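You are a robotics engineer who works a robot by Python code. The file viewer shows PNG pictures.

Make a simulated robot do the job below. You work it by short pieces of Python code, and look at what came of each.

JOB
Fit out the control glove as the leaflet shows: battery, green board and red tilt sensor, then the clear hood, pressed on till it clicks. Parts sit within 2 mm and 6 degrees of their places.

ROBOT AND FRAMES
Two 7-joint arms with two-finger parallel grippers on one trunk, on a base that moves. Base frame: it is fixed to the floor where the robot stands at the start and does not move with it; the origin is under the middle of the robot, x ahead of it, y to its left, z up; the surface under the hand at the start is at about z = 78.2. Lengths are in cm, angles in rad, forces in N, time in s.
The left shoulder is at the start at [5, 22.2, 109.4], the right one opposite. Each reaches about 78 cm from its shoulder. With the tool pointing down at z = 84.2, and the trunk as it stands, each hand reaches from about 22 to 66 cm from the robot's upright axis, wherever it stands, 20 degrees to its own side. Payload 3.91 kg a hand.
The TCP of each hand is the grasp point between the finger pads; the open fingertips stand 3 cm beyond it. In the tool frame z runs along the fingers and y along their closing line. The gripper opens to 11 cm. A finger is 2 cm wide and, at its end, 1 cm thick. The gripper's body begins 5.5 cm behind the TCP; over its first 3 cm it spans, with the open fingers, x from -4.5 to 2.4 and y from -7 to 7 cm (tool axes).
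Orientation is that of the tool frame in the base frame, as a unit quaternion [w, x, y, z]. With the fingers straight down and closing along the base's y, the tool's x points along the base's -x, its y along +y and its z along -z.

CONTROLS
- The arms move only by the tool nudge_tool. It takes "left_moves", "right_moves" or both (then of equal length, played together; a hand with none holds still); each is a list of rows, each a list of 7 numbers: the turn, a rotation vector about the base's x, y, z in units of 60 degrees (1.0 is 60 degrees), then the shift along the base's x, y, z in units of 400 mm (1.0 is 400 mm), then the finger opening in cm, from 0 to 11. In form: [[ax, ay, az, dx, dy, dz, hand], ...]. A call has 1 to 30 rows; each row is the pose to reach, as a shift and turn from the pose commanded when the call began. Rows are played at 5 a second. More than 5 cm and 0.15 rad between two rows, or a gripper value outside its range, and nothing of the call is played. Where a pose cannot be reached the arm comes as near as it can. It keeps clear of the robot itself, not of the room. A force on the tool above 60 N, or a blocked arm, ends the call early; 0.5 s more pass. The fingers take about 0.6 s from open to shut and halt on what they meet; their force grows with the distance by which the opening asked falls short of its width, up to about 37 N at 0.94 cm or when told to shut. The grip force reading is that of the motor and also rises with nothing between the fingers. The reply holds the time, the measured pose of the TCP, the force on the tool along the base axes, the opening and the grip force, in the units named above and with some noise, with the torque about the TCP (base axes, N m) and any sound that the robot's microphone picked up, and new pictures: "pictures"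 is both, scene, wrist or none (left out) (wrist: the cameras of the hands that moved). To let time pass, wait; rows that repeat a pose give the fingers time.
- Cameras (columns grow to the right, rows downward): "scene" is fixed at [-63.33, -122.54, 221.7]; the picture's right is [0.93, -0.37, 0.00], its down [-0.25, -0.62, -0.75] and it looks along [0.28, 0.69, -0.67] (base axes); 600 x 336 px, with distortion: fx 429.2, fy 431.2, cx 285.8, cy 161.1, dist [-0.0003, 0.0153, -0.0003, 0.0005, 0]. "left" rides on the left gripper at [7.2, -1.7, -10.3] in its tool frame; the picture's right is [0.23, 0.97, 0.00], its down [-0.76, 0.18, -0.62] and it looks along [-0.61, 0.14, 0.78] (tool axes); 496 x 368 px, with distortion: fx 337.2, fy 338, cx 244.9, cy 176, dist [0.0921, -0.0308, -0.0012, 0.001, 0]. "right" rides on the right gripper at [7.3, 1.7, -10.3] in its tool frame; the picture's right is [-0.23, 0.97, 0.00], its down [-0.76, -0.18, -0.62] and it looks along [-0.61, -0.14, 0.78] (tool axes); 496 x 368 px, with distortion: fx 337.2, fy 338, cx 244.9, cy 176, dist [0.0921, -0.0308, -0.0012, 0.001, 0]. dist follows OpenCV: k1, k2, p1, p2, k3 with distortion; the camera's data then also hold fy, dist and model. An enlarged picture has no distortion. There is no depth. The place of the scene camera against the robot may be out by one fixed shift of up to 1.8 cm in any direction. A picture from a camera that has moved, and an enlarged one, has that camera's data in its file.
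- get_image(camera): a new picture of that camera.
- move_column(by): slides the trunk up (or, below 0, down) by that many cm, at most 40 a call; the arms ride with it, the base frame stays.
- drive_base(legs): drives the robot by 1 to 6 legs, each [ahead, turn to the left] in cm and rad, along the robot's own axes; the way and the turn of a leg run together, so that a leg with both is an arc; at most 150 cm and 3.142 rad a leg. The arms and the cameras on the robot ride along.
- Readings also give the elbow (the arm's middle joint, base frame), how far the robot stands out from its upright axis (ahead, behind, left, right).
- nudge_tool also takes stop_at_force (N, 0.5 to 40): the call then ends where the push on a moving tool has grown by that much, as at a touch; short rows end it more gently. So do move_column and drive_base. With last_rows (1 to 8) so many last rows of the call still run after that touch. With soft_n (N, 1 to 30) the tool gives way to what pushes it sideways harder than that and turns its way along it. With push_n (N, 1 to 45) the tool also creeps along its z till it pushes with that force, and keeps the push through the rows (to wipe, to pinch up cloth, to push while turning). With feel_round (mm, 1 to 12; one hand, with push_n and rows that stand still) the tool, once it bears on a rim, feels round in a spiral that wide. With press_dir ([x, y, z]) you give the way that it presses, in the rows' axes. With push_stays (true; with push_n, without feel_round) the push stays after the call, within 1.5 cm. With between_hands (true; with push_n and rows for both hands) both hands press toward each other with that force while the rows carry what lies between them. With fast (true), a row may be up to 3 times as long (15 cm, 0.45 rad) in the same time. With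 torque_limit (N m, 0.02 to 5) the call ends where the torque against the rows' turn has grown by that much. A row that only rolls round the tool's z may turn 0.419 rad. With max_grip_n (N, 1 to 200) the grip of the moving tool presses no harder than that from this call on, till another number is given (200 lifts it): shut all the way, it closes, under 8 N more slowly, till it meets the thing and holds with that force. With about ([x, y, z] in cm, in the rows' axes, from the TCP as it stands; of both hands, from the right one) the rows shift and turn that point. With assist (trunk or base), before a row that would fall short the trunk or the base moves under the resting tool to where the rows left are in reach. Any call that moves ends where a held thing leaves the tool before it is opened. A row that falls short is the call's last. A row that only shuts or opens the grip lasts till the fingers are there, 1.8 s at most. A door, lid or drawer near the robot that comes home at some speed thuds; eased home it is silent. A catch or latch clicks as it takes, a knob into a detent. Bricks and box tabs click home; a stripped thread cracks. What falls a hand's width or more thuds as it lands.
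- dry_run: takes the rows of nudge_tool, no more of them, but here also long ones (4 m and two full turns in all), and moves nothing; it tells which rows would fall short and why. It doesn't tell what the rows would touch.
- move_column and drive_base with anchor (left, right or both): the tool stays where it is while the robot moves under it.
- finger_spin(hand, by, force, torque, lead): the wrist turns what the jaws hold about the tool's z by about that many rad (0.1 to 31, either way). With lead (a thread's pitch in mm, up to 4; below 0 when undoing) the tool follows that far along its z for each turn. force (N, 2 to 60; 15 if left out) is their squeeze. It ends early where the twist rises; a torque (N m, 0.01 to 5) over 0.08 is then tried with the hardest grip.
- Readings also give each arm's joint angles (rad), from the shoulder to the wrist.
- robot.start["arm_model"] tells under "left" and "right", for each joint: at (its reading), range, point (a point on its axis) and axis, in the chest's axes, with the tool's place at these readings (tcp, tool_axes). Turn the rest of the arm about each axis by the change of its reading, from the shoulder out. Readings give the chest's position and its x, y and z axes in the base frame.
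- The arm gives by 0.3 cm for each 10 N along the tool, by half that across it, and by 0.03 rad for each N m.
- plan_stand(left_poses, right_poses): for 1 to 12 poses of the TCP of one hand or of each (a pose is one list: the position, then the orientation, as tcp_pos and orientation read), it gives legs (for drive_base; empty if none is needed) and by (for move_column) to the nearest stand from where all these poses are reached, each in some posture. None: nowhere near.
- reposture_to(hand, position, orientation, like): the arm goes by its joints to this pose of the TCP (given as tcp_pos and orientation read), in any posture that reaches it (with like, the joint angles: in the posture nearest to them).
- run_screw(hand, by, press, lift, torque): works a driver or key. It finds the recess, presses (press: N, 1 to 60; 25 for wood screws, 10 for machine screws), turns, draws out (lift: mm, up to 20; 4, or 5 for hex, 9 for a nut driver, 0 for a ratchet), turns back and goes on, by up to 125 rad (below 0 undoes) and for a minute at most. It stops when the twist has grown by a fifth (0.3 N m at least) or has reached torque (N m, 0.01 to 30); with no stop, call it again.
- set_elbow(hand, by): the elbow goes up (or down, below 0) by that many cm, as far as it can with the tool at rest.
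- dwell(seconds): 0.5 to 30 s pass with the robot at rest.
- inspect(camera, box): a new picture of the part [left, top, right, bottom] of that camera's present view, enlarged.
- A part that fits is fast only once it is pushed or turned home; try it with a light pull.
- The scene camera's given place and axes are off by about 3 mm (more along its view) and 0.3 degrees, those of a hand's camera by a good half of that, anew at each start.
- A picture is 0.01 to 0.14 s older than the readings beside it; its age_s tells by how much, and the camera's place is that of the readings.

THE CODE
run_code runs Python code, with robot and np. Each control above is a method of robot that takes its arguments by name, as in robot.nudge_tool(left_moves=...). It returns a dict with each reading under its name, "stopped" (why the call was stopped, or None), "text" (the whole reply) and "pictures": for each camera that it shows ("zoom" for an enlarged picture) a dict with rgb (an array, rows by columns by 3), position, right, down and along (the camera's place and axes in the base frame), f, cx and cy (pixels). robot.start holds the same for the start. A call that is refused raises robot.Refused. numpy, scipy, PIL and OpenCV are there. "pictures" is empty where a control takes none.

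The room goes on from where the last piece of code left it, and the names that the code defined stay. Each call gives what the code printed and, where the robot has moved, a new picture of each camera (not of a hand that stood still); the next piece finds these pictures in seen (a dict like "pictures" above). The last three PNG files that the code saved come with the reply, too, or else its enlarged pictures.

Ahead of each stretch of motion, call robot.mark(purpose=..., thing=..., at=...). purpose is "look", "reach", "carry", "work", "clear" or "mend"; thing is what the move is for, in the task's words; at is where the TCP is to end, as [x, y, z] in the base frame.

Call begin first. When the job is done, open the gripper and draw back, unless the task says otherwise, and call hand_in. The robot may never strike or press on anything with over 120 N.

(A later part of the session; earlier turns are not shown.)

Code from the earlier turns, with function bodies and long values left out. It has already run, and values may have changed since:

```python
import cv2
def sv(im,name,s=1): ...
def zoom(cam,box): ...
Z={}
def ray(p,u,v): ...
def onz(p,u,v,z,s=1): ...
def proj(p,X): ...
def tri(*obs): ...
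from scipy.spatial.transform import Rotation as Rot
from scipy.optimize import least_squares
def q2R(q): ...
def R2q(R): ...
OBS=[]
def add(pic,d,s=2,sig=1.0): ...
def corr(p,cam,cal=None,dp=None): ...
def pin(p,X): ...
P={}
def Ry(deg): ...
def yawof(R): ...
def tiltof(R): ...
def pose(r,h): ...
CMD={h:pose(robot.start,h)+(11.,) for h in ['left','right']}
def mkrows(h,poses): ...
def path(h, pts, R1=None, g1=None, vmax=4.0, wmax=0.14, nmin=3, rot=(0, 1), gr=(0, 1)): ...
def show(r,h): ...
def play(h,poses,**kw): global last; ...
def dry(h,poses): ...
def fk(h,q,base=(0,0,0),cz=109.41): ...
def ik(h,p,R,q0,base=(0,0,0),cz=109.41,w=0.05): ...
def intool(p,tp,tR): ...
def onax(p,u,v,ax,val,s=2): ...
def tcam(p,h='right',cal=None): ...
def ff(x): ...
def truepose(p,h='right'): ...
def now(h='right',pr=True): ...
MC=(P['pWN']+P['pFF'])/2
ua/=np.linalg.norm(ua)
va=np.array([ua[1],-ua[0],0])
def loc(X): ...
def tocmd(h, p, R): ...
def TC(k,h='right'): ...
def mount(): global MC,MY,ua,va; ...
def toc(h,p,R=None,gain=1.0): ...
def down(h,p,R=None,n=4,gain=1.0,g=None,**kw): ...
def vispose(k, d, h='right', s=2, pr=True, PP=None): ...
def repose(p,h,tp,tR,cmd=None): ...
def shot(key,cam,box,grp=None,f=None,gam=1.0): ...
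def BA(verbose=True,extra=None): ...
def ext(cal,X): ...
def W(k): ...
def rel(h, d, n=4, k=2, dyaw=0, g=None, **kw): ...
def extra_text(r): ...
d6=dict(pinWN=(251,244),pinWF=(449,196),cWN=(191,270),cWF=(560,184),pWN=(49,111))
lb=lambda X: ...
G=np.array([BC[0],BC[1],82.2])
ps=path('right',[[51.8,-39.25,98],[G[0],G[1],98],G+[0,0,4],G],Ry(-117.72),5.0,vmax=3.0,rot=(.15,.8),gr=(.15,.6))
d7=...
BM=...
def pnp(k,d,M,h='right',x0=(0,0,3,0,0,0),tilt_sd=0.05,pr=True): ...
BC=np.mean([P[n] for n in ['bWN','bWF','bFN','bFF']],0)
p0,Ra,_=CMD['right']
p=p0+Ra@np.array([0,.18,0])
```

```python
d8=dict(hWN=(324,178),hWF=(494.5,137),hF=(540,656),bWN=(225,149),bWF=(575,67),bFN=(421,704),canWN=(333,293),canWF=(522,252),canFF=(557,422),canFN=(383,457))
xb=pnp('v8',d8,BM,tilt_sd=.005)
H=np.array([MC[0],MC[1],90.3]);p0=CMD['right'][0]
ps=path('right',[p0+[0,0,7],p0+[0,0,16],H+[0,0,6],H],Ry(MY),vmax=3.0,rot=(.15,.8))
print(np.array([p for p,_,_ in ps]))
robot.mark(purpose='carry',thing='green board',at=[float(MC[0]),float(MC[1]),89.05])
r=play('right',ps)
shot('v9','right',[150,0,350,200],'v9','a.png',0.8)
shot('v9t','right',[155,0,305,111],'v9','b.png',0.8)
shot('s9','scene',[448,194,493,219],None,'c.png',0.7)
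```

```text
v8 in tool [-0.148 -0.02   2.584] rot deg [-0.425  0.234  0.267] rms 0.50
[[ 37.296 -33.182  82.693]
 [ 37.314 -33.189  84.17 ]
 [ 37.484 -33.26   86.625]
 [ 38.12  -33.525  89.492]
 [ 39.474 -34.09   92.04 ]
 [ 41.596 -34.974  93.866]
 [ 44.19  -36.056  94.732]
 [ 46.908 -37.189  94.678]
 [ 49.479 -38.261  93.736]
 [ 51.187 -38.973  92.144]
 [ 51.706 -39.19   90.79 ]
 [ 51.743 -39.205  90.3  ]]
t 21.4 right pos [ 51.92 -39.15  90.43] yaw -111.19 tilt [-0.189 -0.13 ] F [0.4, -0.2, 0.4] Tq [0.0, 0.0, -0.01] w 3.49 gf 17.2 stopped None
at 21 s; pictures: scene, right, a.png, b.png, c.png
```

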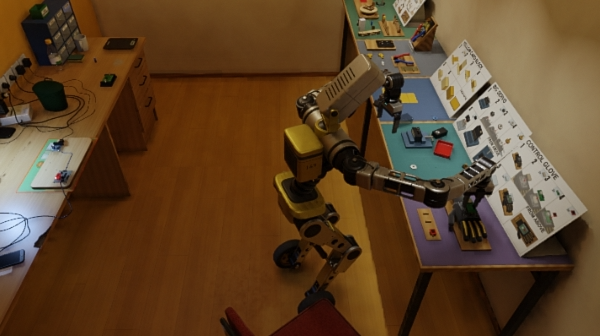

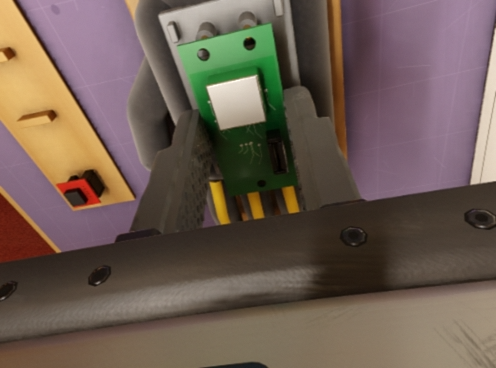

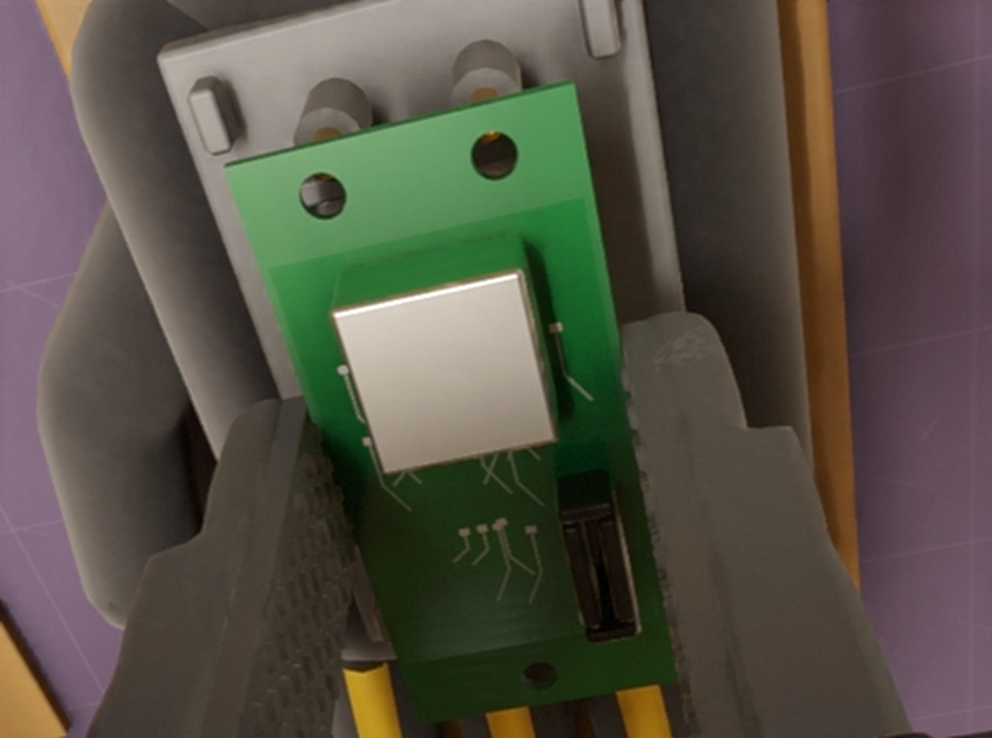

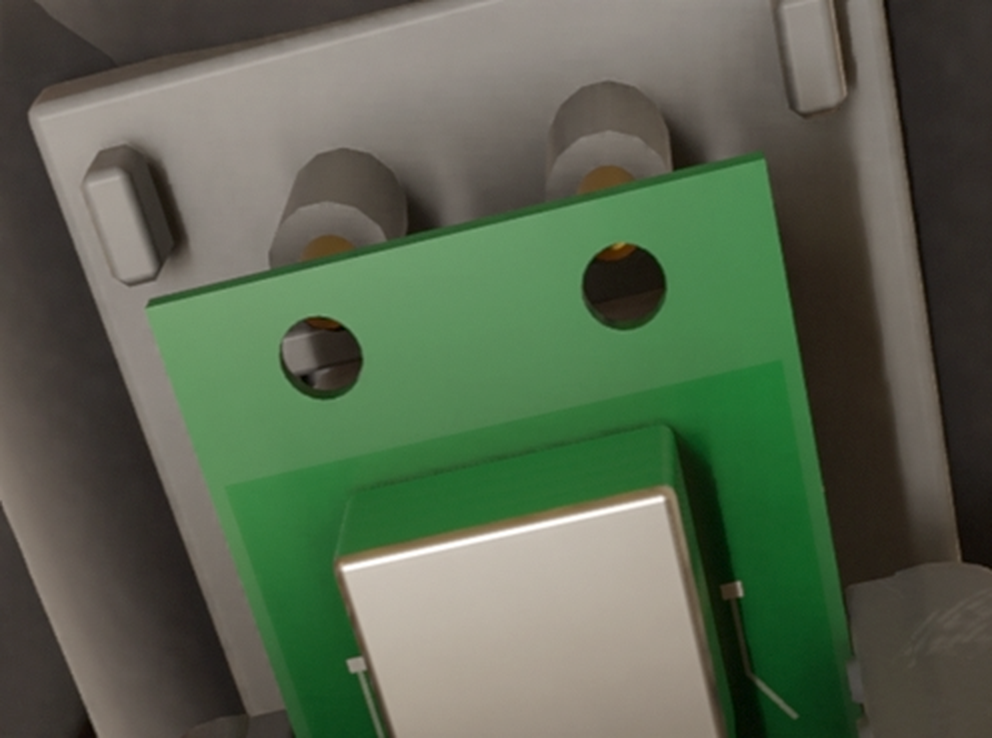

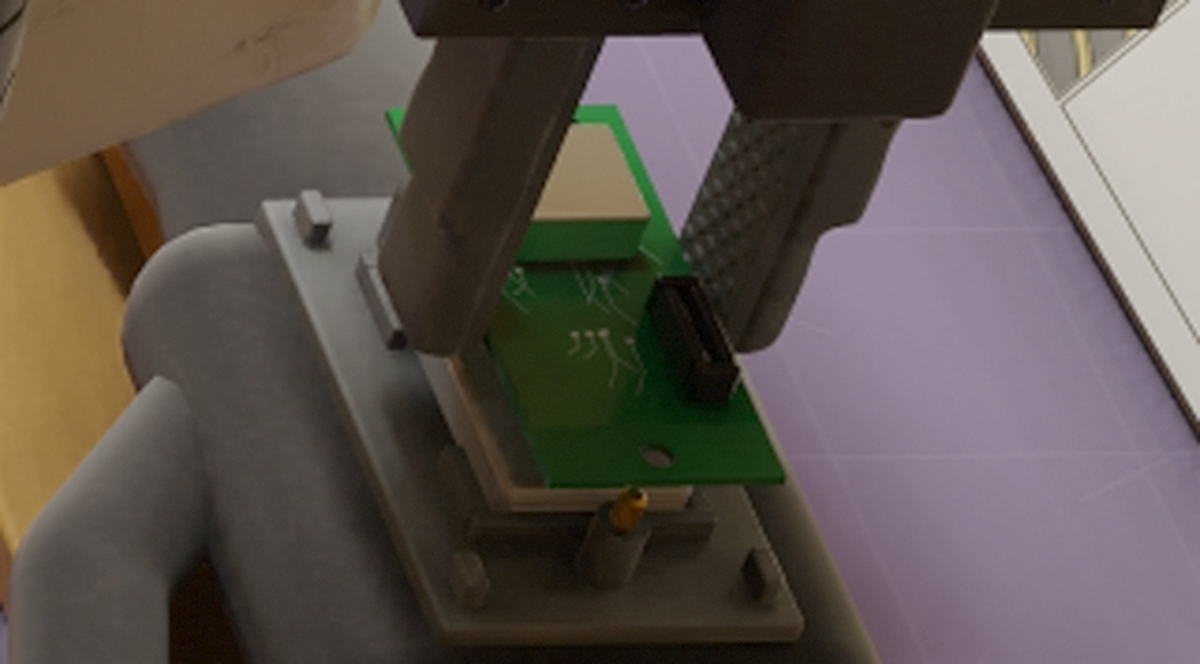

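```python
def ortho(p,c,half,res,u=None):
    u=ua if u is None else u;v=np.array([u[1],-u[0],0]);n=int(round(half/res));g=np.arange(-n,n+1)*res
    A,B=np.meshgrid(g,g);X=c+A.reshape(-1,1)*v-B.reshape(-1,1)*u
    m=pin(p,X).astype(np.float32).reshape(len(g),len(g),2)
    return cv2.remap(p['rgb'],m[...,0],m[...,1],cv2.INTER_CUBIC,borderMode=cv2.BORDER_REPLICATE)
def match(ref,new,X,half=.3,search=.4,res=.01):
    def pre(a):
        a=np.log(cv2.cvtColor(a,cv2.COLOR_RGB2GRAY).astype(np.float32)+8);return cv2.GaussianBlur(a,(0,0),1.2)-cv2.GaussianBlur(a,(0,0),5)
    a=pre(ortho(ref,X,half,res));b=pre(ortho(new,X,half+search,res))
    m=cv2.matchTemplate(b,a,cv2.TM_CCOEFF_NORMED);_,sc,_,(i,j)=cv2.minMaxLoc(m);n=(m.shape[0]-1)/2
    Y=X+(i-n)*res*va-(j-n)*res*ua
    return (pin(new,Y)[0]+.5)*2-.5,sc
zp=MC[2]
REF={n:('v6',onz(W('v6'),u,v,zp+h,2)) for n,(u,v,h) in dict(a=(55,112,0),b=(105,160,.55),c=(120,220,.55),d=(591,106,.55),e=(265,150,.3),f=(447,105,.3)).items()}
def autopose(k,REF,h='right',thr=.55,**kw):
    d={};PP={}
    for n,(rk,X) in REF.items():
        uv,sc=match(W(rk),corr(Z[k],h),X,**kw);print(n,uv.round(1),round(sc,2),end='; ')
        if sc>thr: d[n]=uv;PP[n]=X
    print();return vispose(k,d,h,PP=PP),d,PP
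v9,d,PP=autopose('v9t',{n:REF[n] for n in 'abcd'})
autopose('v4t',{n:REF[n] for n in 'abcd'});vispose('v4t',dict(pinWN=(350,262),pinWF=(617.5,196),cWN=(264,313),cWF=(766,193),pWN=(74,93)))
d9=dict(hWN=(322.5,196),hWF=(494,155.5),hF=(540,675),bWN=(224,167),bWF=(574,85),bFN=(419,723),canWN=(332,311),canWF=(521,269),canFF=(556,440),canFN=(382,475))
xb=pnp('v9',d9,BM,tilt_sd=.005)
R9=Z['v9']['tool'][1]
for hn,pn in [('hWN','pinWN'),('hWF','pinWF'),('hF','pinF')]:
    hw=v9+R9@(Rot.from_rotvec(xb[3:]).apply(BM[hn])+xb[:3]);print(hn,loc(hw),loc(P[pn]),loc(P[pn])-loc(hw))
c9=corr(Z['v9'],'right');c9['position']=c9['position']+v9-Z['v9']['tool'][0]
for n,uv in dict(hF=(657,456),bWN=(386,109),bWF=(614,105),bFN=(549,482),canFF=(650,217)).items():
    X_,e=tri((c9,*d9[n],2),(W('s9'),*uv,2));print('stereo',n,loc(X_),e,BM[n])
```

```text
a [ 37.4 114.2] 0.97; b [110.8 183.1] 0.88; c [127.1 273.4] 0.67; d [817.2 102.5] 0.9; 
v9t visual [ 51.848 -39.136  90.313] read [ 51.842 -39.17   90.369] camplace [ 51.861 -39.156  90.376] cmd [ 51.743 -39.205  90.3  ] rms 0.73
a [82.4 91.7] 0.96; b [150.4 155.6] 0.87; c [165.3 240.6] 0.68; d [808.6  78.8] 0.96; 
v4t visual [ 51.704 -39.138  90.468] read [ 51.776 -39.199  90.449] camplace [ 51.697 -39.109  90.368] cmd [ 51.743 -39.205  90.3  ] rms 0.75
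v4t visual [ 51.719 -39.12   90.509] read [ 51.776 -39.199  90.449] camplace [ 51.697 -39.109  90.368] cmd [ 51.743 -39.205  90.3  ] rms 0.46
v9 in tool [-0.151 -0.031  2.589] rot deg [-0.363  0.116  0.292] rms 0.44
hWN [ 3.339 -0.85   2.698] [ 3.399 -0.907  1.826] [ 0.061 -0.057 -0.872]
hWF [3.332 0.95  2.706] [3.398 0.887 1.82 ] [ 0.066 -0.063 -0.887]
hF [-3.444  0.026  2.702] [-3.382 -0.018  1.826] [ 0.062 -0.044 -0.876]
stereo hF [-3.395  0.076  2.781] [0.031, 0.031] (-3.39, 0, 0)
stereo bWN [ 3.871 -1.712  2.776] [0.002, 0.002] (3.88, -1.8, 0)
stereo bWF [3.844 1.853 2.832] [0.01, 0.01] (3.88, 1.8, 0)
stereo bFN [-3.871 -1.724  2.763] [0.024, 0.024] (-3.88, -1.8, 0)
stereo canFF [0.609 1.029 3.779] [0.037, 0.037] (0.645, 0.97, -0.98)
at 21 s; pictures: none, as the robot has not moved
```

```python
d=0.05*ua-0.07*va+[0,0,-.65]
r=rel('right',d,n=3,k=1,stop_at_force=4)
shot('v10t','right',[155,0,305,111],'v10','a.png',0.8)
shot('s10','scene',[458,204,485,219],None,'b.png',0.7)
v10,d,PP=autopose('v10t',{n:REF[n] for n in 'abcd'})
R9=Z['v10t']['tool'][1]
for hn,pn in [('hWN','pinWN'),('hWF','pinWF'),('hF','pinF')]:
    hw=v10+R9@(Rot.from_rotvec(xb[3:]).apply(BM[hn])+xb[:3]);print(hn,loc(P[pn])-loc(hw))
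```

```text
t 22.3 right pos [ 51.69 -39.07  89.57] yaw -111.19 tilt [0. 0.] F [0.5, -0.3, -0.4] Tq [0.0, -0.03, -0.02] w 3.49 gf 17.5 stopped None
a [ 39.3 140.6] 0.96; b [114.5 213. ] 0.88; c [132.4 304.5] 0.73; d [851.5 128.1] 0.9; 
v10t visual [ 51.695 -39.077  89.598] read [ 51.666 -39.085  89.627] camplace [ 51.613 -39.053  89.662] cmd [ 51.696 -39.133  89.65 ] rms 0.72
hWN [ 0.055  0.098 -0.162]
hWF [ 0.063  0.092 -0.179]
hF [ 0.058  0.121 -0.154]
at 22 s; pictures: scene, right, a.png, b.png
```

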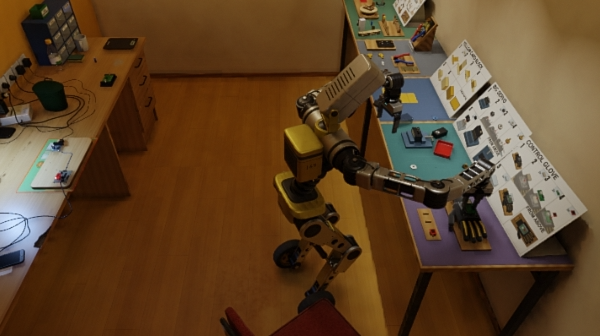

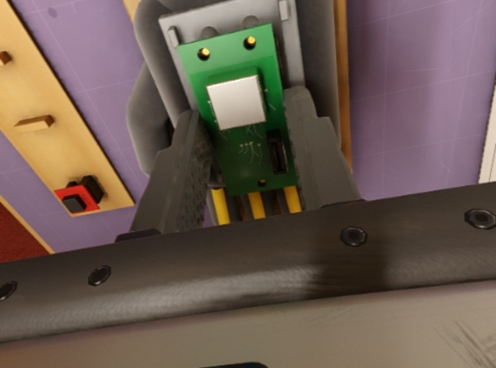

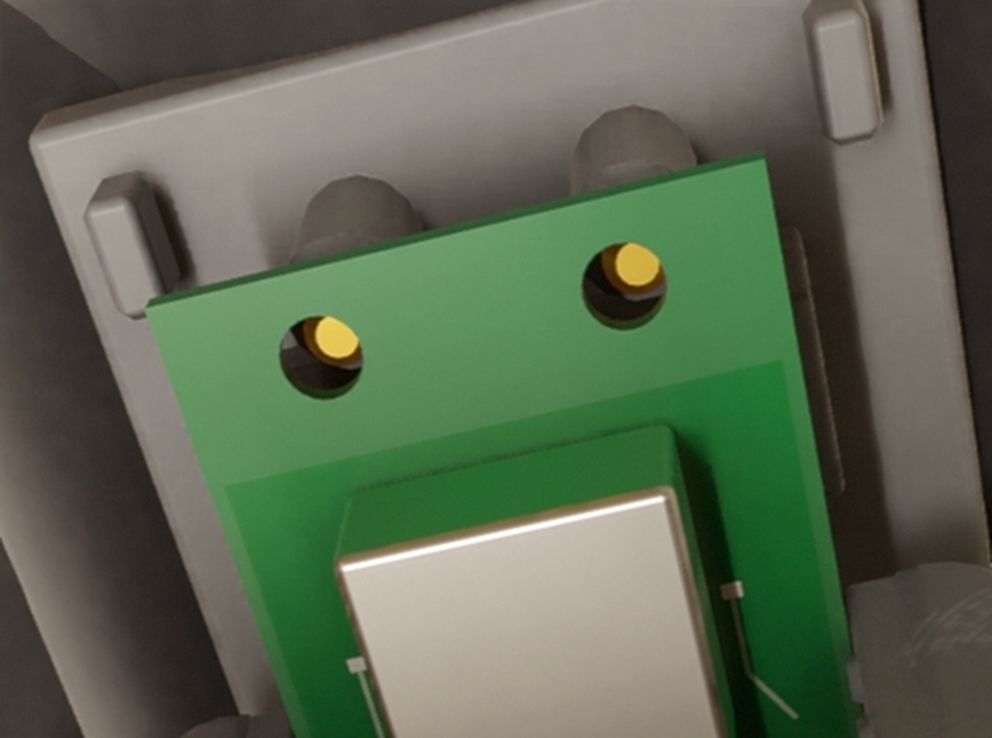

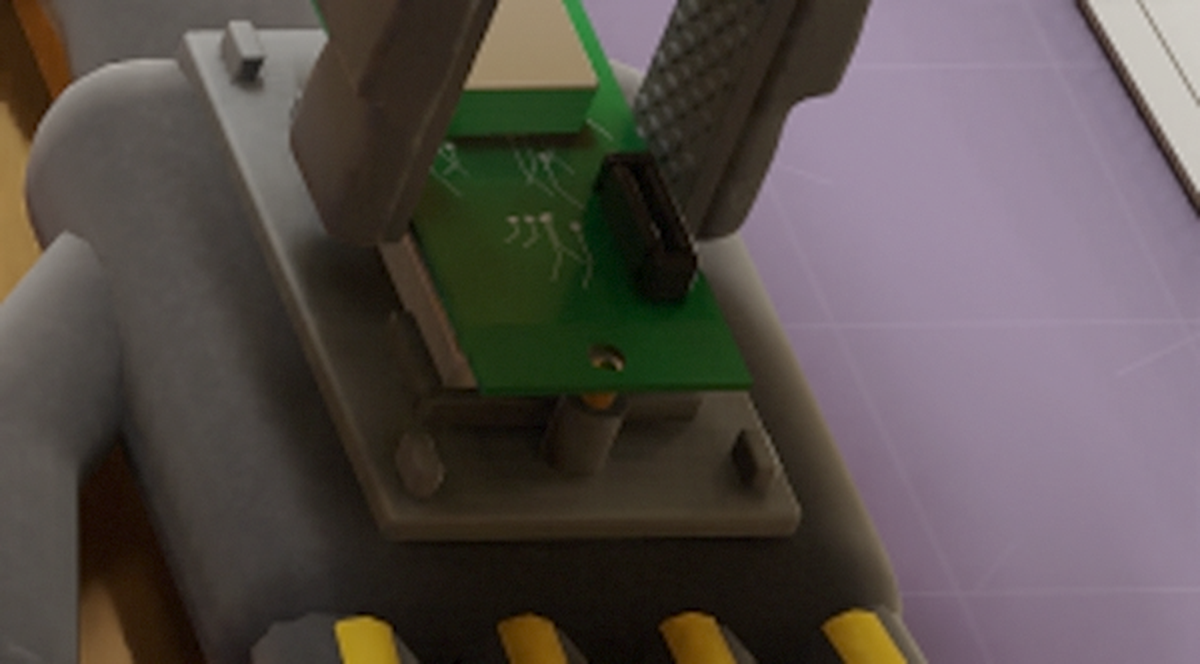

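```python
d=0.06*ua+0.07*va+[0,0,-.85]
c0_=CMD['right'][0].copy()
r=rel('right',d,n=6,k=1,stop_at_force=7);print(extra_text(r))
shot('v11t','right',[155,0,305,111],'v11','a.png',0.8)
shot('s11','scene',[458,204,485,219],None,'b.png',0.7)
v11,_,PP=autopose('v11t',{n:REF[n] for n in 'abd'})
R9=Z['v11t']['tool'][1]
for hn,pn in [('hWN','pinWN'),('hWF','pinWF'),('hF','pinF')]:
    hw=v11+R9@(Rot.from_rotvec(xb[3:]).apply(BM[hn])+xb[:3]);print(hn,loc(hw),loc(P[pn])-loc(hw))
print('post top',loc(tri((W('v4t'),360,229,2),(W('gr'),795,415,2),(W('gs'),421,144,2))[0]))
```

```text
t 23.7 right pos [ 51.79 -39.05  88.97] yaw -111.19 tilt [0. 0.] F [0.9, -0.4, 4.1] Tq [-0.06, 0.0, 0.05] w 3.49 gf 16.9 stopped None
["right joints allow a turn about the tool's z of: [3.84, -2.094]"]
a [ 10.9 173.7] 0.83; b [ 87.9 247.9] 0.87; d [851.7 163.2] 0.84; 
v11t visual [ 51.755 -39.08   88.984] read [ 51.758 -39.076  88.934] camplace [ 51.7   -39.076  89.033] cmd [ 51.783 -39.103  88.8  ] rms 0.32
hWN [ 3.363 -0.948  1.372] [0.037 0.041 0.454]
hWF [3.354 0.852 1.384] [0.044 0.035 0.436]
hF [-3.421 -0.079  1.366] [0.04  0.061 0.46 ]
post top [ 3.416 -0.866  1.262]
at 24 s; pictures: scene, right, a.png, b.png
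```

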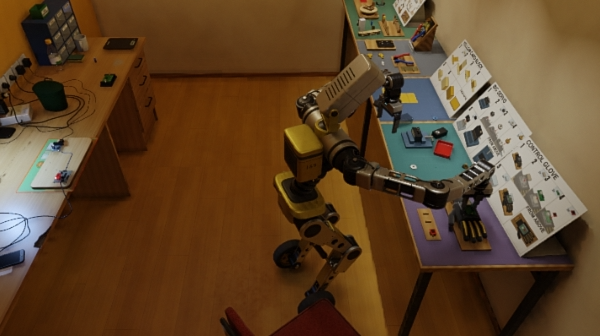

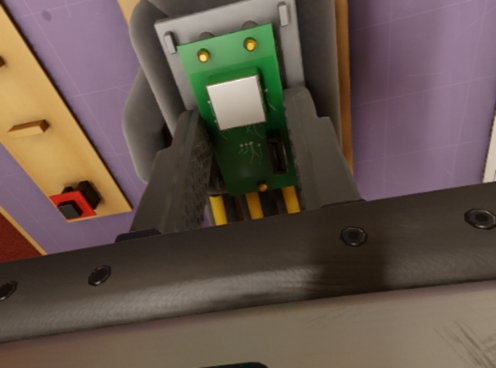

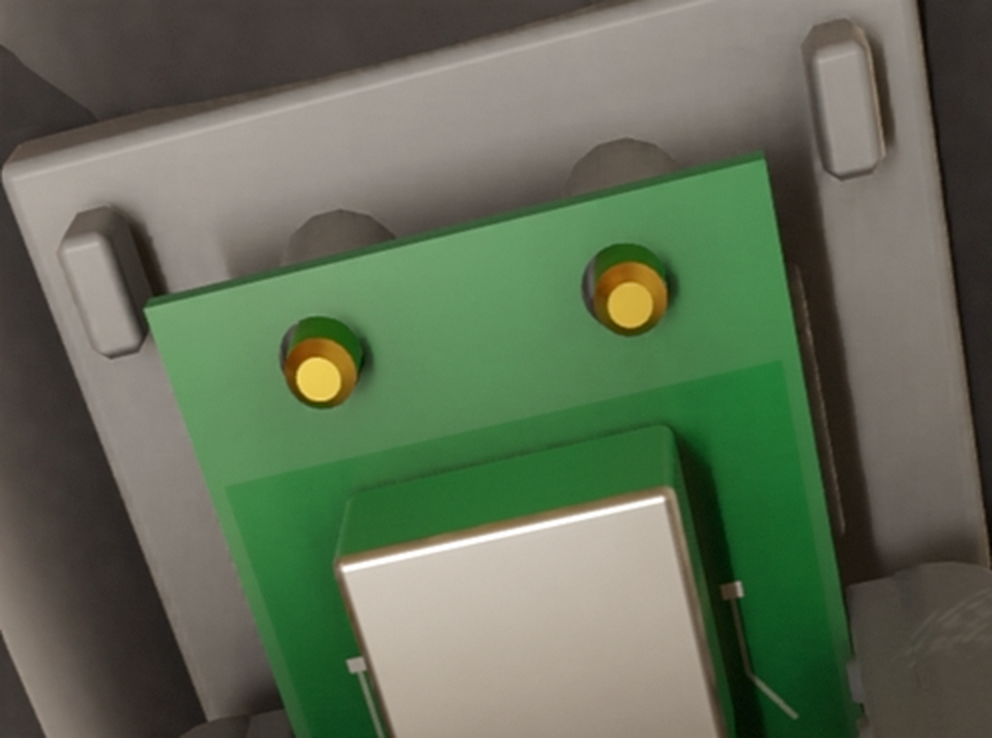

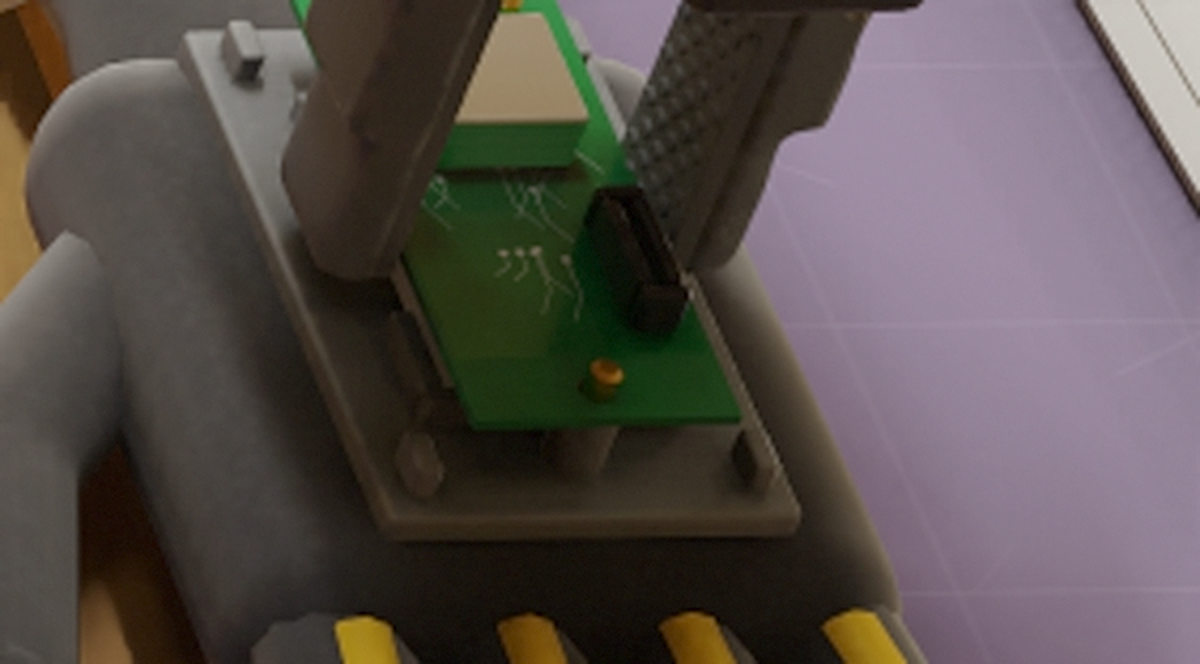

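```python
robot.mark(purpose='work',thing='green board',at=[51.75,-39.1,88.95])
r=rel('right',0.02*va+0.02*ua+[0,0,-.2],n=2,k=1);print(extra_text(r))
shot('v12s','right',[245,125,315,182],'v12','a.png',0.45)
shot('v12p','right',[35,168,115,228],'v12','b.png',0.45)
shot('s12','scene',[466,207,480,215],None,'c.png',0.45)
```

```text
t 24.3 right pos [ 51.79 -39.05  88.97] yaw -111.19 tilt [-0.159  0.03 ] F [-0.6, -3.0, 9.2] Tq [0.04, 0.07, 0.09] w 3.49 gf 17.2 stopped None
["right joints allow a turn about the tool's z of: [3.84, -2.094]"]
at 24 s; pictures: scene, a.png, b.png, c.png
```

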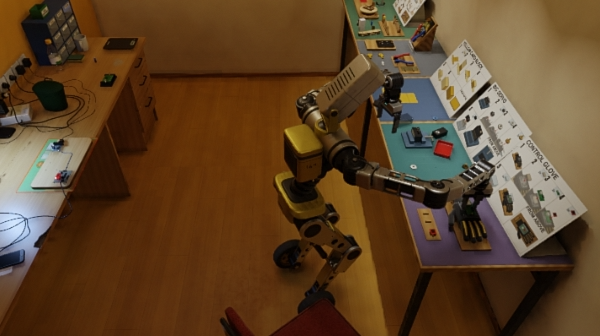

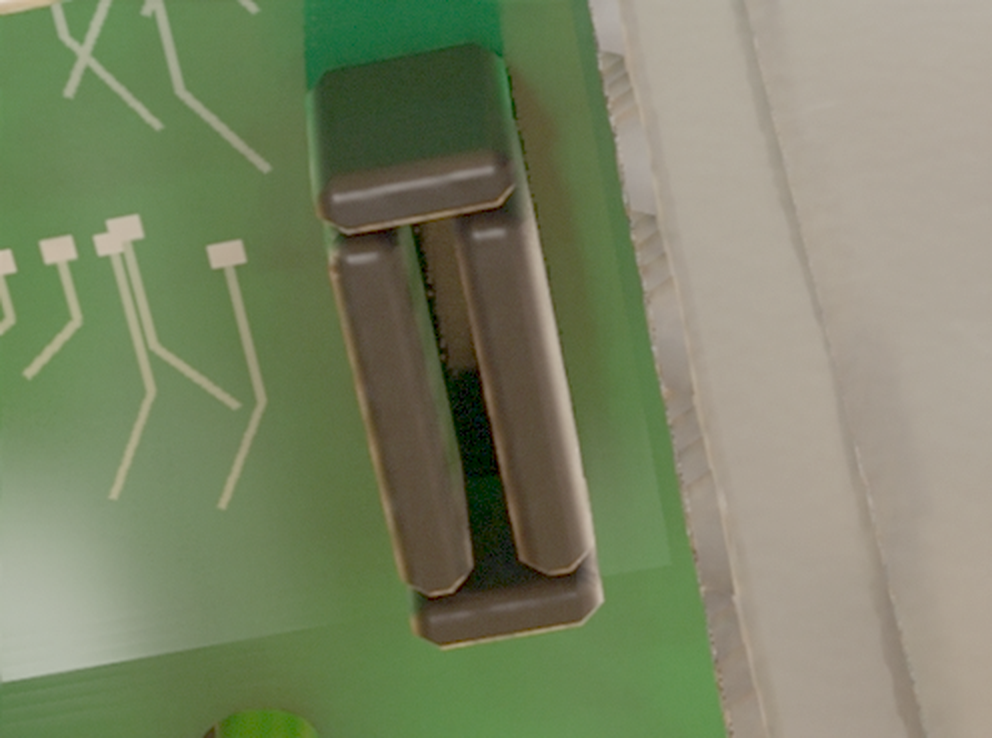

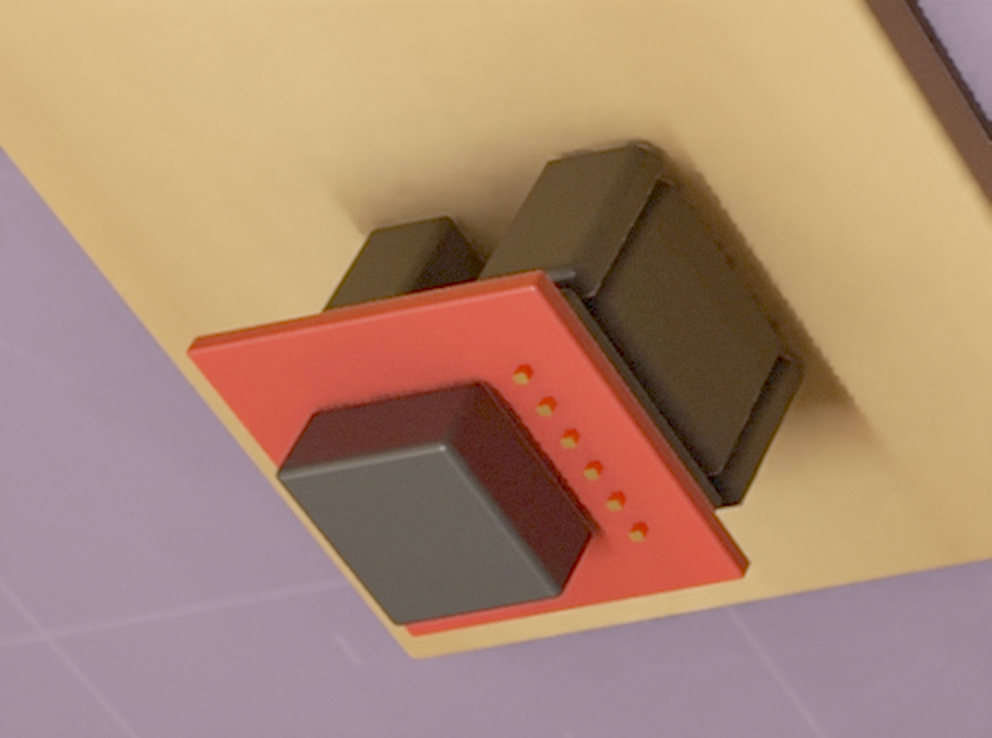

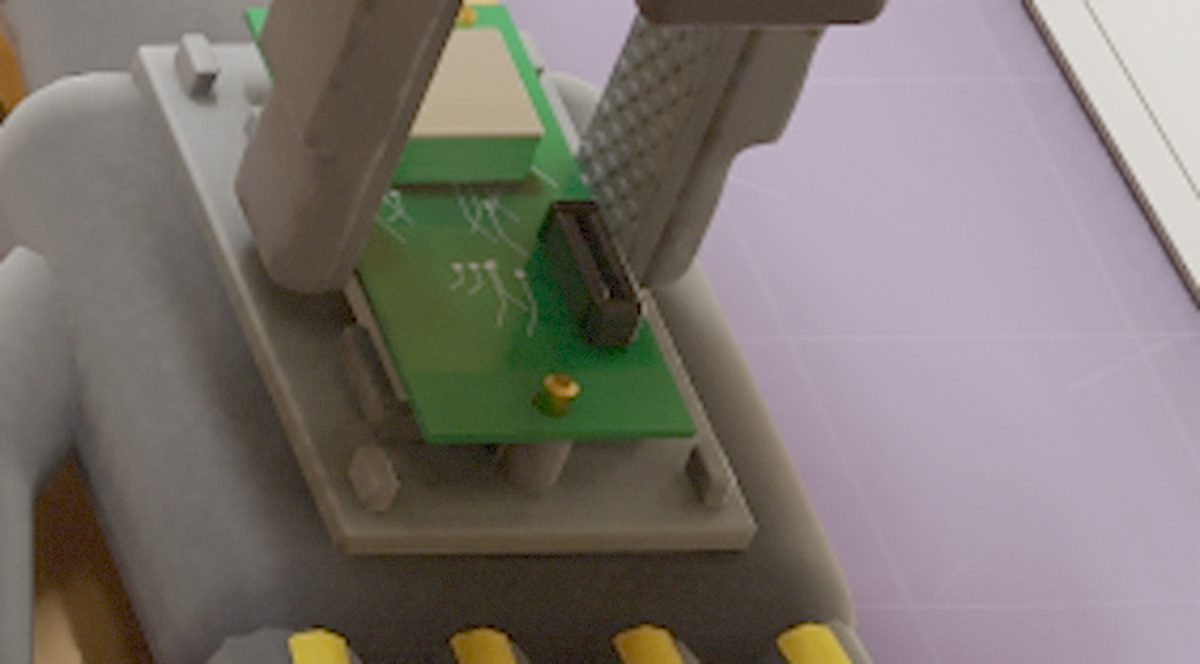

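```python
shot('v12','right',[150,0,350,200],'v12','a.png',0.7)
add('v12p',dict(sWN=(187,352),sWF=(537,284),sFF=(745,575),sFN=(411,636),chWN=(277,474),chWF=(443,446),chFF=(558,598),chFN=(395,625),sp0=(521,378),sp5=(637,536)),sig=2)
add('sr',dict(sp5=(384,277),sp0=(579.5,306)));add('ss',dict(sp0=(645,252),sp5=(674,334)));add('v4p',dict(sp0=(509,568),sp5=(560,645)))
add('v12',dict(pinWN=(0,0)));OBS[:]=[o for o in OBS if o[0]!='v12']
X=BA(extra=ext);mount()
SC=np.mean([P[n] for n in ['sWN','sWF','sFN','sFF']],0)
us=(P['sWN']+P['sWF']-P['sFN']-P['sFF'])/2;vs_=(P['sFF']+P['sWF']-P['sFN']-P['sWN'])/2
print(SC,np.degrees(np.arctan2(us[1],us[0]))-180,np.degrees(np.arctan2(vs_[1],vs_[0]))-90)
ls=lambda X:np.array([(X-SC)@ua,(X-SC)@va,X[2]-SC[2]])
for n in ['sWN','sWF','sFN','sFF','chWN','chWF','chFN','chFF','sp0','sp5','trayFF']: print(n,ls(P[n]))
zt=P['trayFF'][2]
for u,v in [(550,161),(657,140),(803,362),(372,229),(450,215)]: print('holder',ls(onz(W('v12p'),u,v,zt,2)))
for u,v in [(518,424),(556,424),(624,434),(677,436)]: print('holder s',ls(onz(W('ss'),u,v,zt,2)))
ct=TC('v12s');Rb=Rot.from_rotvec(xb[3:]).as_matrix()
cbd=intool(ct,xb[:3],Rb)
for n,(u,v,h) in dict(frontbotL=(312,72,0),frontbotR=(500,38,0),fronttopL=(318,180,.72),fronttopR=(512,147,.72),backL=(420,650,.72),backR=(606,622,.72),slotfront=(432,217,.72),slotback=(503,587,.72),slotL=(437,400,.65),slotR=(485,400,.65),slotL2=(472,560,.65),slotR2=(516,555,.65)).items(): print(n,onax(cbd,u,v,2,-h))
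```

```text
scene [0.131 0.729 1.211] [-0.162 -0.131  0.241] sd [0.348 0.385 0.375] [0.102 0.101 0.114]
right [-0.046  0.092 -0.122] [-0.222  0.029  0.133] sd [0.036 0.031 0.049] [0.083 0.093 0.093]
left [-0.089 -0.061 -0.104] [ 0.042 -0.03   0.022] sd [0.121 0.121 0.156] [0.14  0.146 0.131]
L1 0.33 ; R1 0.31 ; br 0.39 ; gr 0.57 ; gs 0.63 ; h1 0.64 ; h2 0.28 ; ps 0.46 ; s3 1.72 ['matc']; s_bat 1.22 ['g1']; sr 0.66 ; ss 0.98 ['chWF', 'chFN']; v12p 0.71 ; v1b 0.18 ; v1m 0.26 ; v1w 0.31 ; v3m 0.44 ; v4p 0.74 ; v4t 0.52 ; v5 0.36 ; v6 0.36 ; v7 0.52 ; 
MC [ 51.743 -39.201  85.007] yaw -111.20436093100184
[ 34.631 -40.571  80.219] -111.44957324573676 -111.3175560084035
sWN [ 1.285 -1.187 -0.005]
sWF [ 1.29   1.198 -0.006]
sFN [-1.28  -1.202  0.   ]
sFF [-1.295  1.191  0.011]
chWN [ 0.685 -0.678  0.582]
chWF [0.684 0.489 0.607]
chFN [-0.681 -0.683  0.6  ]
chFF [-0.687  0.482  0.619]
sp0 [0.694 0.807 0.129]
sp5 [-0.705  0.803  0.136]
trayFF [-2.971  2.956 -1.682]
holder [ 1.026  0.445 -1.682]
holder [ 1.026  1.205 -1.682]
holder [-0.949  1.179 -1.682]
holder [ 0.771 -0.988 -1.682]
holder [ 0.762 -0.428 -1.682]
holder s [-0.77  -0.914 -1.682]
holder s [-0.779 -0.398 -1.682]
holder s [-0.965  0.48  -1.682]
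holder s [-1.012  1.189 -1.682]
frontbotL [-0.413  0.798  0.   ]
frontbotR [-0.424  1.451  0.   ]
fronttopL [-0.388  0.791 -0.72 ]
fronttopR [-0.404  1.438 -0.72 ]
backL [-2.437  0.776 -0.72 ]
backR [-2.458  1.447 -0.72 ]
slotfront [-0.616  1.135 -0.72 ]
slotback [-2.218  1.113 -0.72 ]
slotL [-1.41   1.019 -0.65 ]
slotR [-1.447  1.181 -0.65 ]
slotL2 [-2.128  1.022 -0.65 ]
slotR2 [-2.141  1.178 -0.65 ]
at 24 s; pictures: a.png
```

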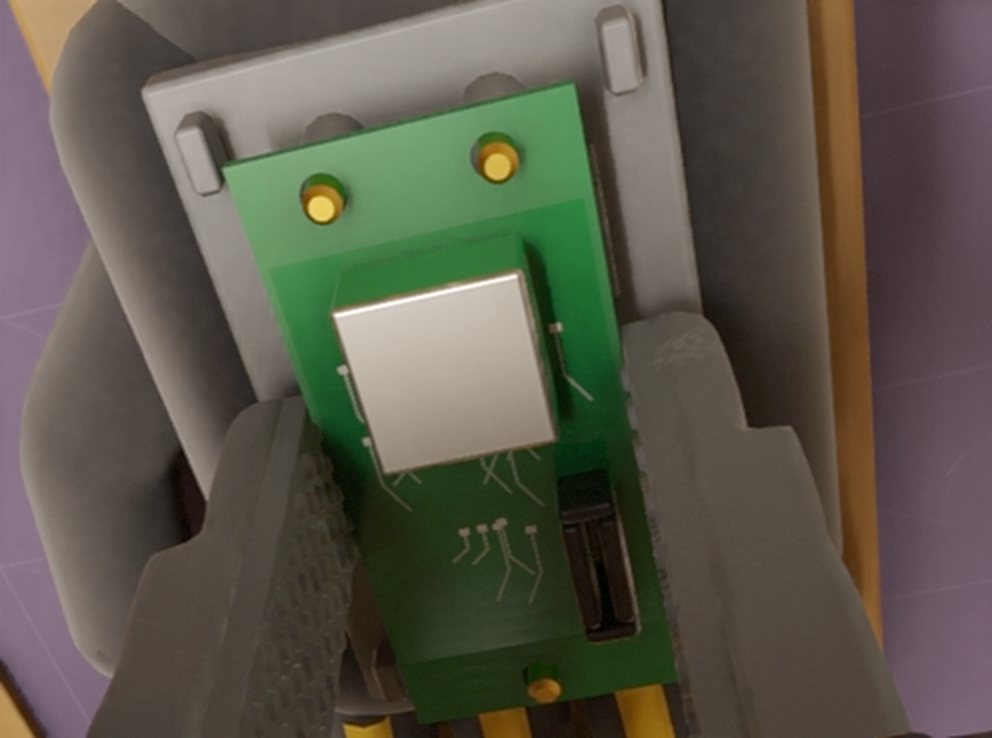

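```python
robot.mark(purpose='clear',thing='green board',at=[51.8,-39.1,92.5])
p0,Ra,_=CMD['right']
r=play('right',[(p0+[0,0,.3],Ra,4.6)])
G=SC-0.1*va;G[2]=83.55;p0=CMD['right'][0]
ps=path('right',[p0+[0,0,9.5],[G[0],G[1],98],G+[0,0,4],G],Ry(-111.4),2.4,vmax=3.0,rot=(.15,.8),gr=(.25,.8))
print(np.array([np.r_[p,g] for p,_,g in ps]))
robot.mark(purpose='reach',thing='red tilt sensor',at=[float(G[0]),float(G[1]),83.4])
r=play('right',ps)
shot('v13','right',[180,80,320,184],'v13','a.png',0.6)
shot('s13','scene',[455,200,490,219],None,'b.png',0.7)
```

```text
t 25.1 right pos [ 51.85 -39.11  88.88] yaw -111.19 tilt [-0.159  0.03 ] F [-0.3, -0.2, 0.3] Tq [0.0, -0.02, -0.01] w 4.6 gf 0.1 stopped None
[[ 51.793 -39.093  89.367   4.6  ]
 [ 51.54  -39.114  90.742   4.6  ]
 [ 50.412 -39.208  92.765   4.6  ]
 [ 48.173 -39.395  94.404   4.6  ]
 [ 45.482 -39.62   95.108   4.2  ]
 [ 42.702 -39.852  94.976   3.8  ]
 [ 40.064 -40.073  94.082   3.4  ]
 [ 37.78  -40.264  92.486   3.   ]
 [ 36.048 -40.409  90.299   2.6  ]
 [ 34.986 -40.497  87.716   2.4  ]
 [ 34.597 -40.53   85.417   2.4  ]
 [ 34.539 -40.535  84.017   2.4  ]
 [ 34.538 -40.535  83.55    2.4  ]]
t 28.0 right pos [ 34.37 -40.51  83.52] yaw -111.44 tilt [-0.095 -0.065] F [-0.1, 0.3, -0.3] Tq [-0.04, -0.02, 0.02] w 2.31 gf 0.1 stopped None
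at 28 s; pictures: scene, right, a.png, b.png
```

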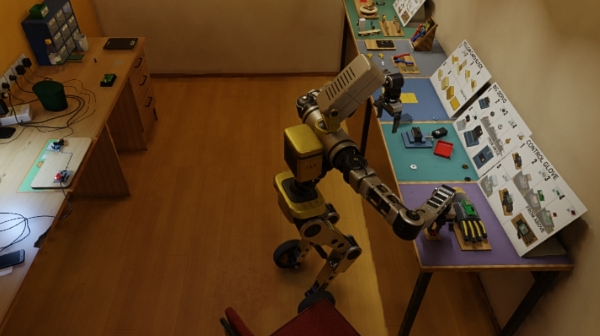

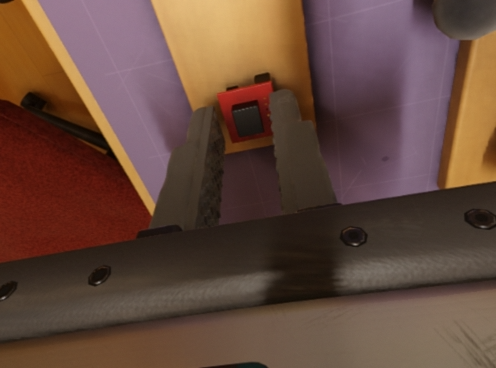

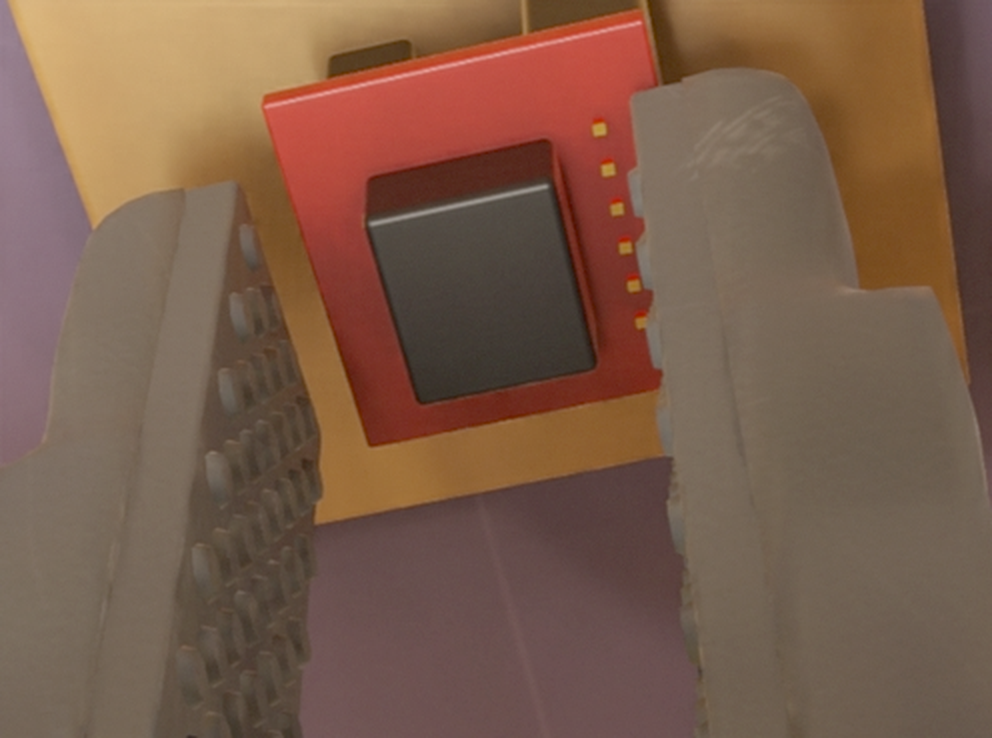

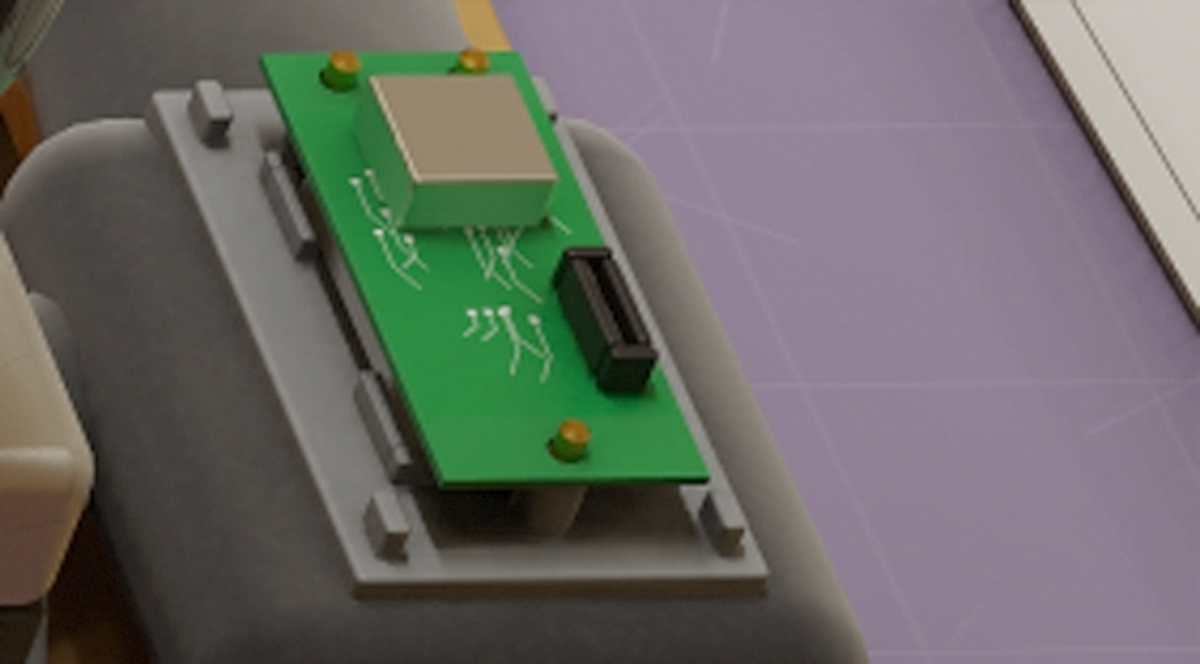

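```python
SM=dict(sWN=(1.287,-1.195,0),sWF=(1.287,1.195,0),sFN=(-1.287,-1.195,0),sFF=(-1.287,1.195,0),chWN=(.685,-.68,-.6),chWF=(.685,.487,-.6),chFN=(-.685,-.68,-.6),chFF=(-.685,.487,-.6),sp0=(.7,.803,-.1),sp5=(-.7,.803,-.1))
d13=dict(sWN=(262,107),sWF=(645,19),sFN=(369,447),chWN=(365,221),chWF=(554,181),chFN=(417,406),chFF=(596,371),sp0=(600,130),sp5=(642,323))
add('v13',d13,sig=1.5);X=BA(extra=ext,verbose=False);mount()
SC=np.mean([P[n] for n in ['sWN','sWF','sFN','sFF']],0)
for n in d13: print(n,ls(P[n]))
xs=pnp('v13',d13,SM,tilt_sd=.003)
v=vispose('v13',d13);print(Z['v13']['tool'][1].T@(SC-v))
print('fingertips',onax(TC('v13'),237,181,2,3.0),onax(TC('v13'),629,93,2,3.0))
```

```text
MC [ 51.735 -39.205  85.011] yaw -111.2128252598478
sWN [ 1.285 -1.19  -0.003]
sWF [ 1.291  1.199 -0.008]
sFN [-1.282 -1.199  0.002]
chWN [ 0.683 -0.68   0.585]
chWF [0.684 0.491 0.606]
chFN [-0.68  -0.688  0.598]
chFF [-0.685  0.48   0.615]
sp0 [0.698 0.806 0.124]
sp5 [-0.702  0.803  0.13 ]
v13 in tool [-0.015  0.186  3.261] rot deg [-0.023  0.065  0.058] rms 0.45
v13 visual [ 34.463 -40.483  83.503] read [ 34.413 -40.489  83.543] camplace [ 34.33  -40.422  83.559] cmd [ 34.538 -40.535  83.55 ] rms 0.41
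[-0.02   0.186  3.276]
fingertips [ 0.943 -1.247  3.   ] [0.956 1.214 3.   ]
at 28 s; pictures: none, as the robot has not moved
```

```python
p0,Ra,_=CMD['right'];p=p0+Ra@np.array([-0.02,.10,0.10])
r=play('right',[(p,Ra,1.8),(p,Ra,0.0)],max_grip_n=25)
shot('v14','right',[180,70,320,174],'v14','a.png',0.6)
```

```text
t 29.2 right pos [ 34.64 -40.4   83.5 ] yaw -111.44 tilt [-0.095 -0.065] F [-0.4, -0.8, -0.7] Tq [-0.05, 0.03, 0.03] w 1.09 gf 24.9 stopped None
at 29 s; pictures: scene, right, a.png
```

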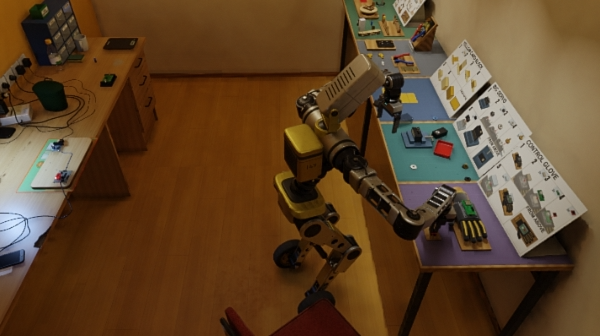

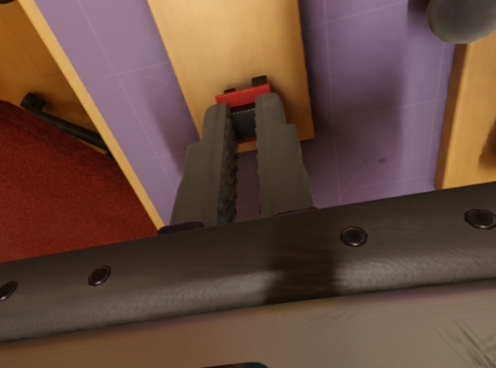

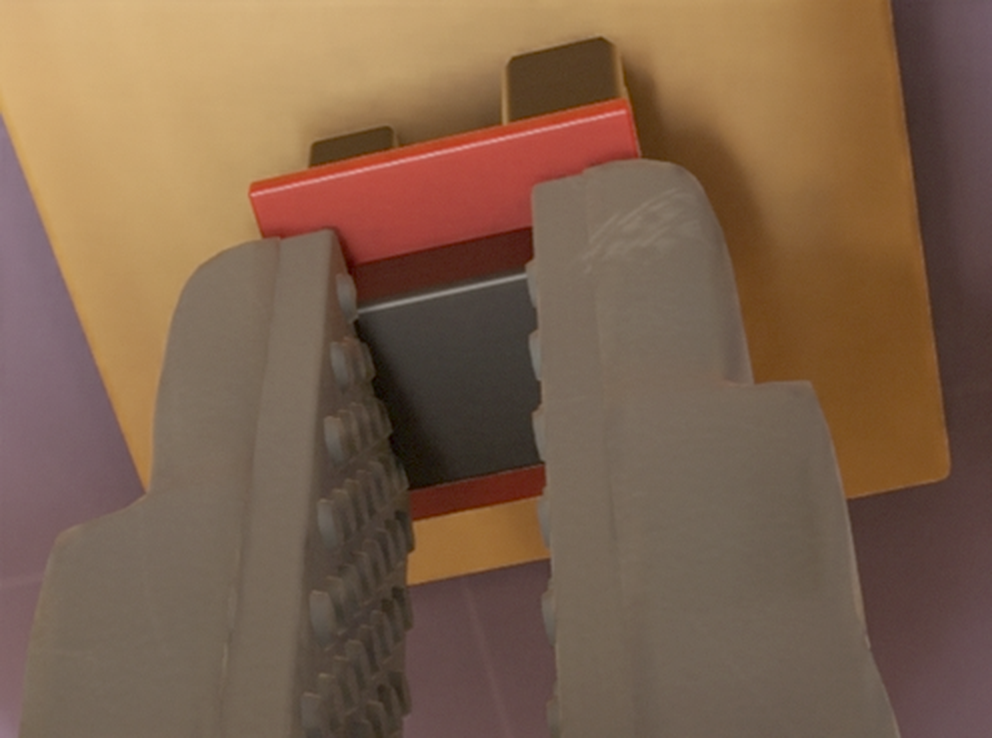

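```python
H=MC-1.43*ua+0.18*va;H[2]=92.0;p0,Ra,_=CMD['right']
pre=[(p0+[0,0,z],Ra,0.0) for z in [.25,.7,1.4]]
sv_=CMD['right'];CMD['right']=pre[-1]
ps=path('right',[p0+[0,0,8],p0+[0,0,16],H+[0,0,6],H],Ry(MY),vmax=3.0,rot=(.15,.8));CMD['right']=sv_
ps=pre+ps[1:]
print(np.array([p for p,_,_ in ps]))
robot.mark(purpose='carry',thing='red tilt sensor',at=[float(H[0]),float(H[1]),90.5])
r=play('right',ps);print(extra_text(r))
shot('v15','right',[150,0,350,150],'v15','a.png',0.7)
shot('v15s','right',[205,62,285,122],'v15','b.png',0.5)
shot('s15','scene',[466,205,482,214],None,'c.png',0.45)
```

```text
[[ 34.624 -40.59   83.7  ]
 [ 34.624 -40.59   84.15 ]
 [ 34.624 -40.59   84.85 ]
 [ 34.649 -40.59   86.822]
 [ 34.892 -40.59   89.274]
 [ 35.803 -40.591  92.078]
 [ 37.63  -40.592  94.381]
 [ 40.189 -40.594  95.834]
 [ 43.079 -40.596  96.425]
 [ 46.027 -40.599  96.266]
 [ 48.829 -40.601  95.352]
 [ 50.742 -40.602  93.828]
 [ 51.343 -40.603  92.491]
 [ 51.386 -40.603  92.   ]]
t 32.5 right pos [ 51.42 -40.6   92.06] yaw -111.44 tilt [-0.095 -0.065] F [-0.5, -0.4, 0.5] Tq [0.05, 0.02, 0.01] w 1.09 gf 24.7 stopped None
["right joints allow a turn about the tool's z of: [3.84, -1.92]"]
at 32 s; pictures: scene, right, a.png, b.png, c.png
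```

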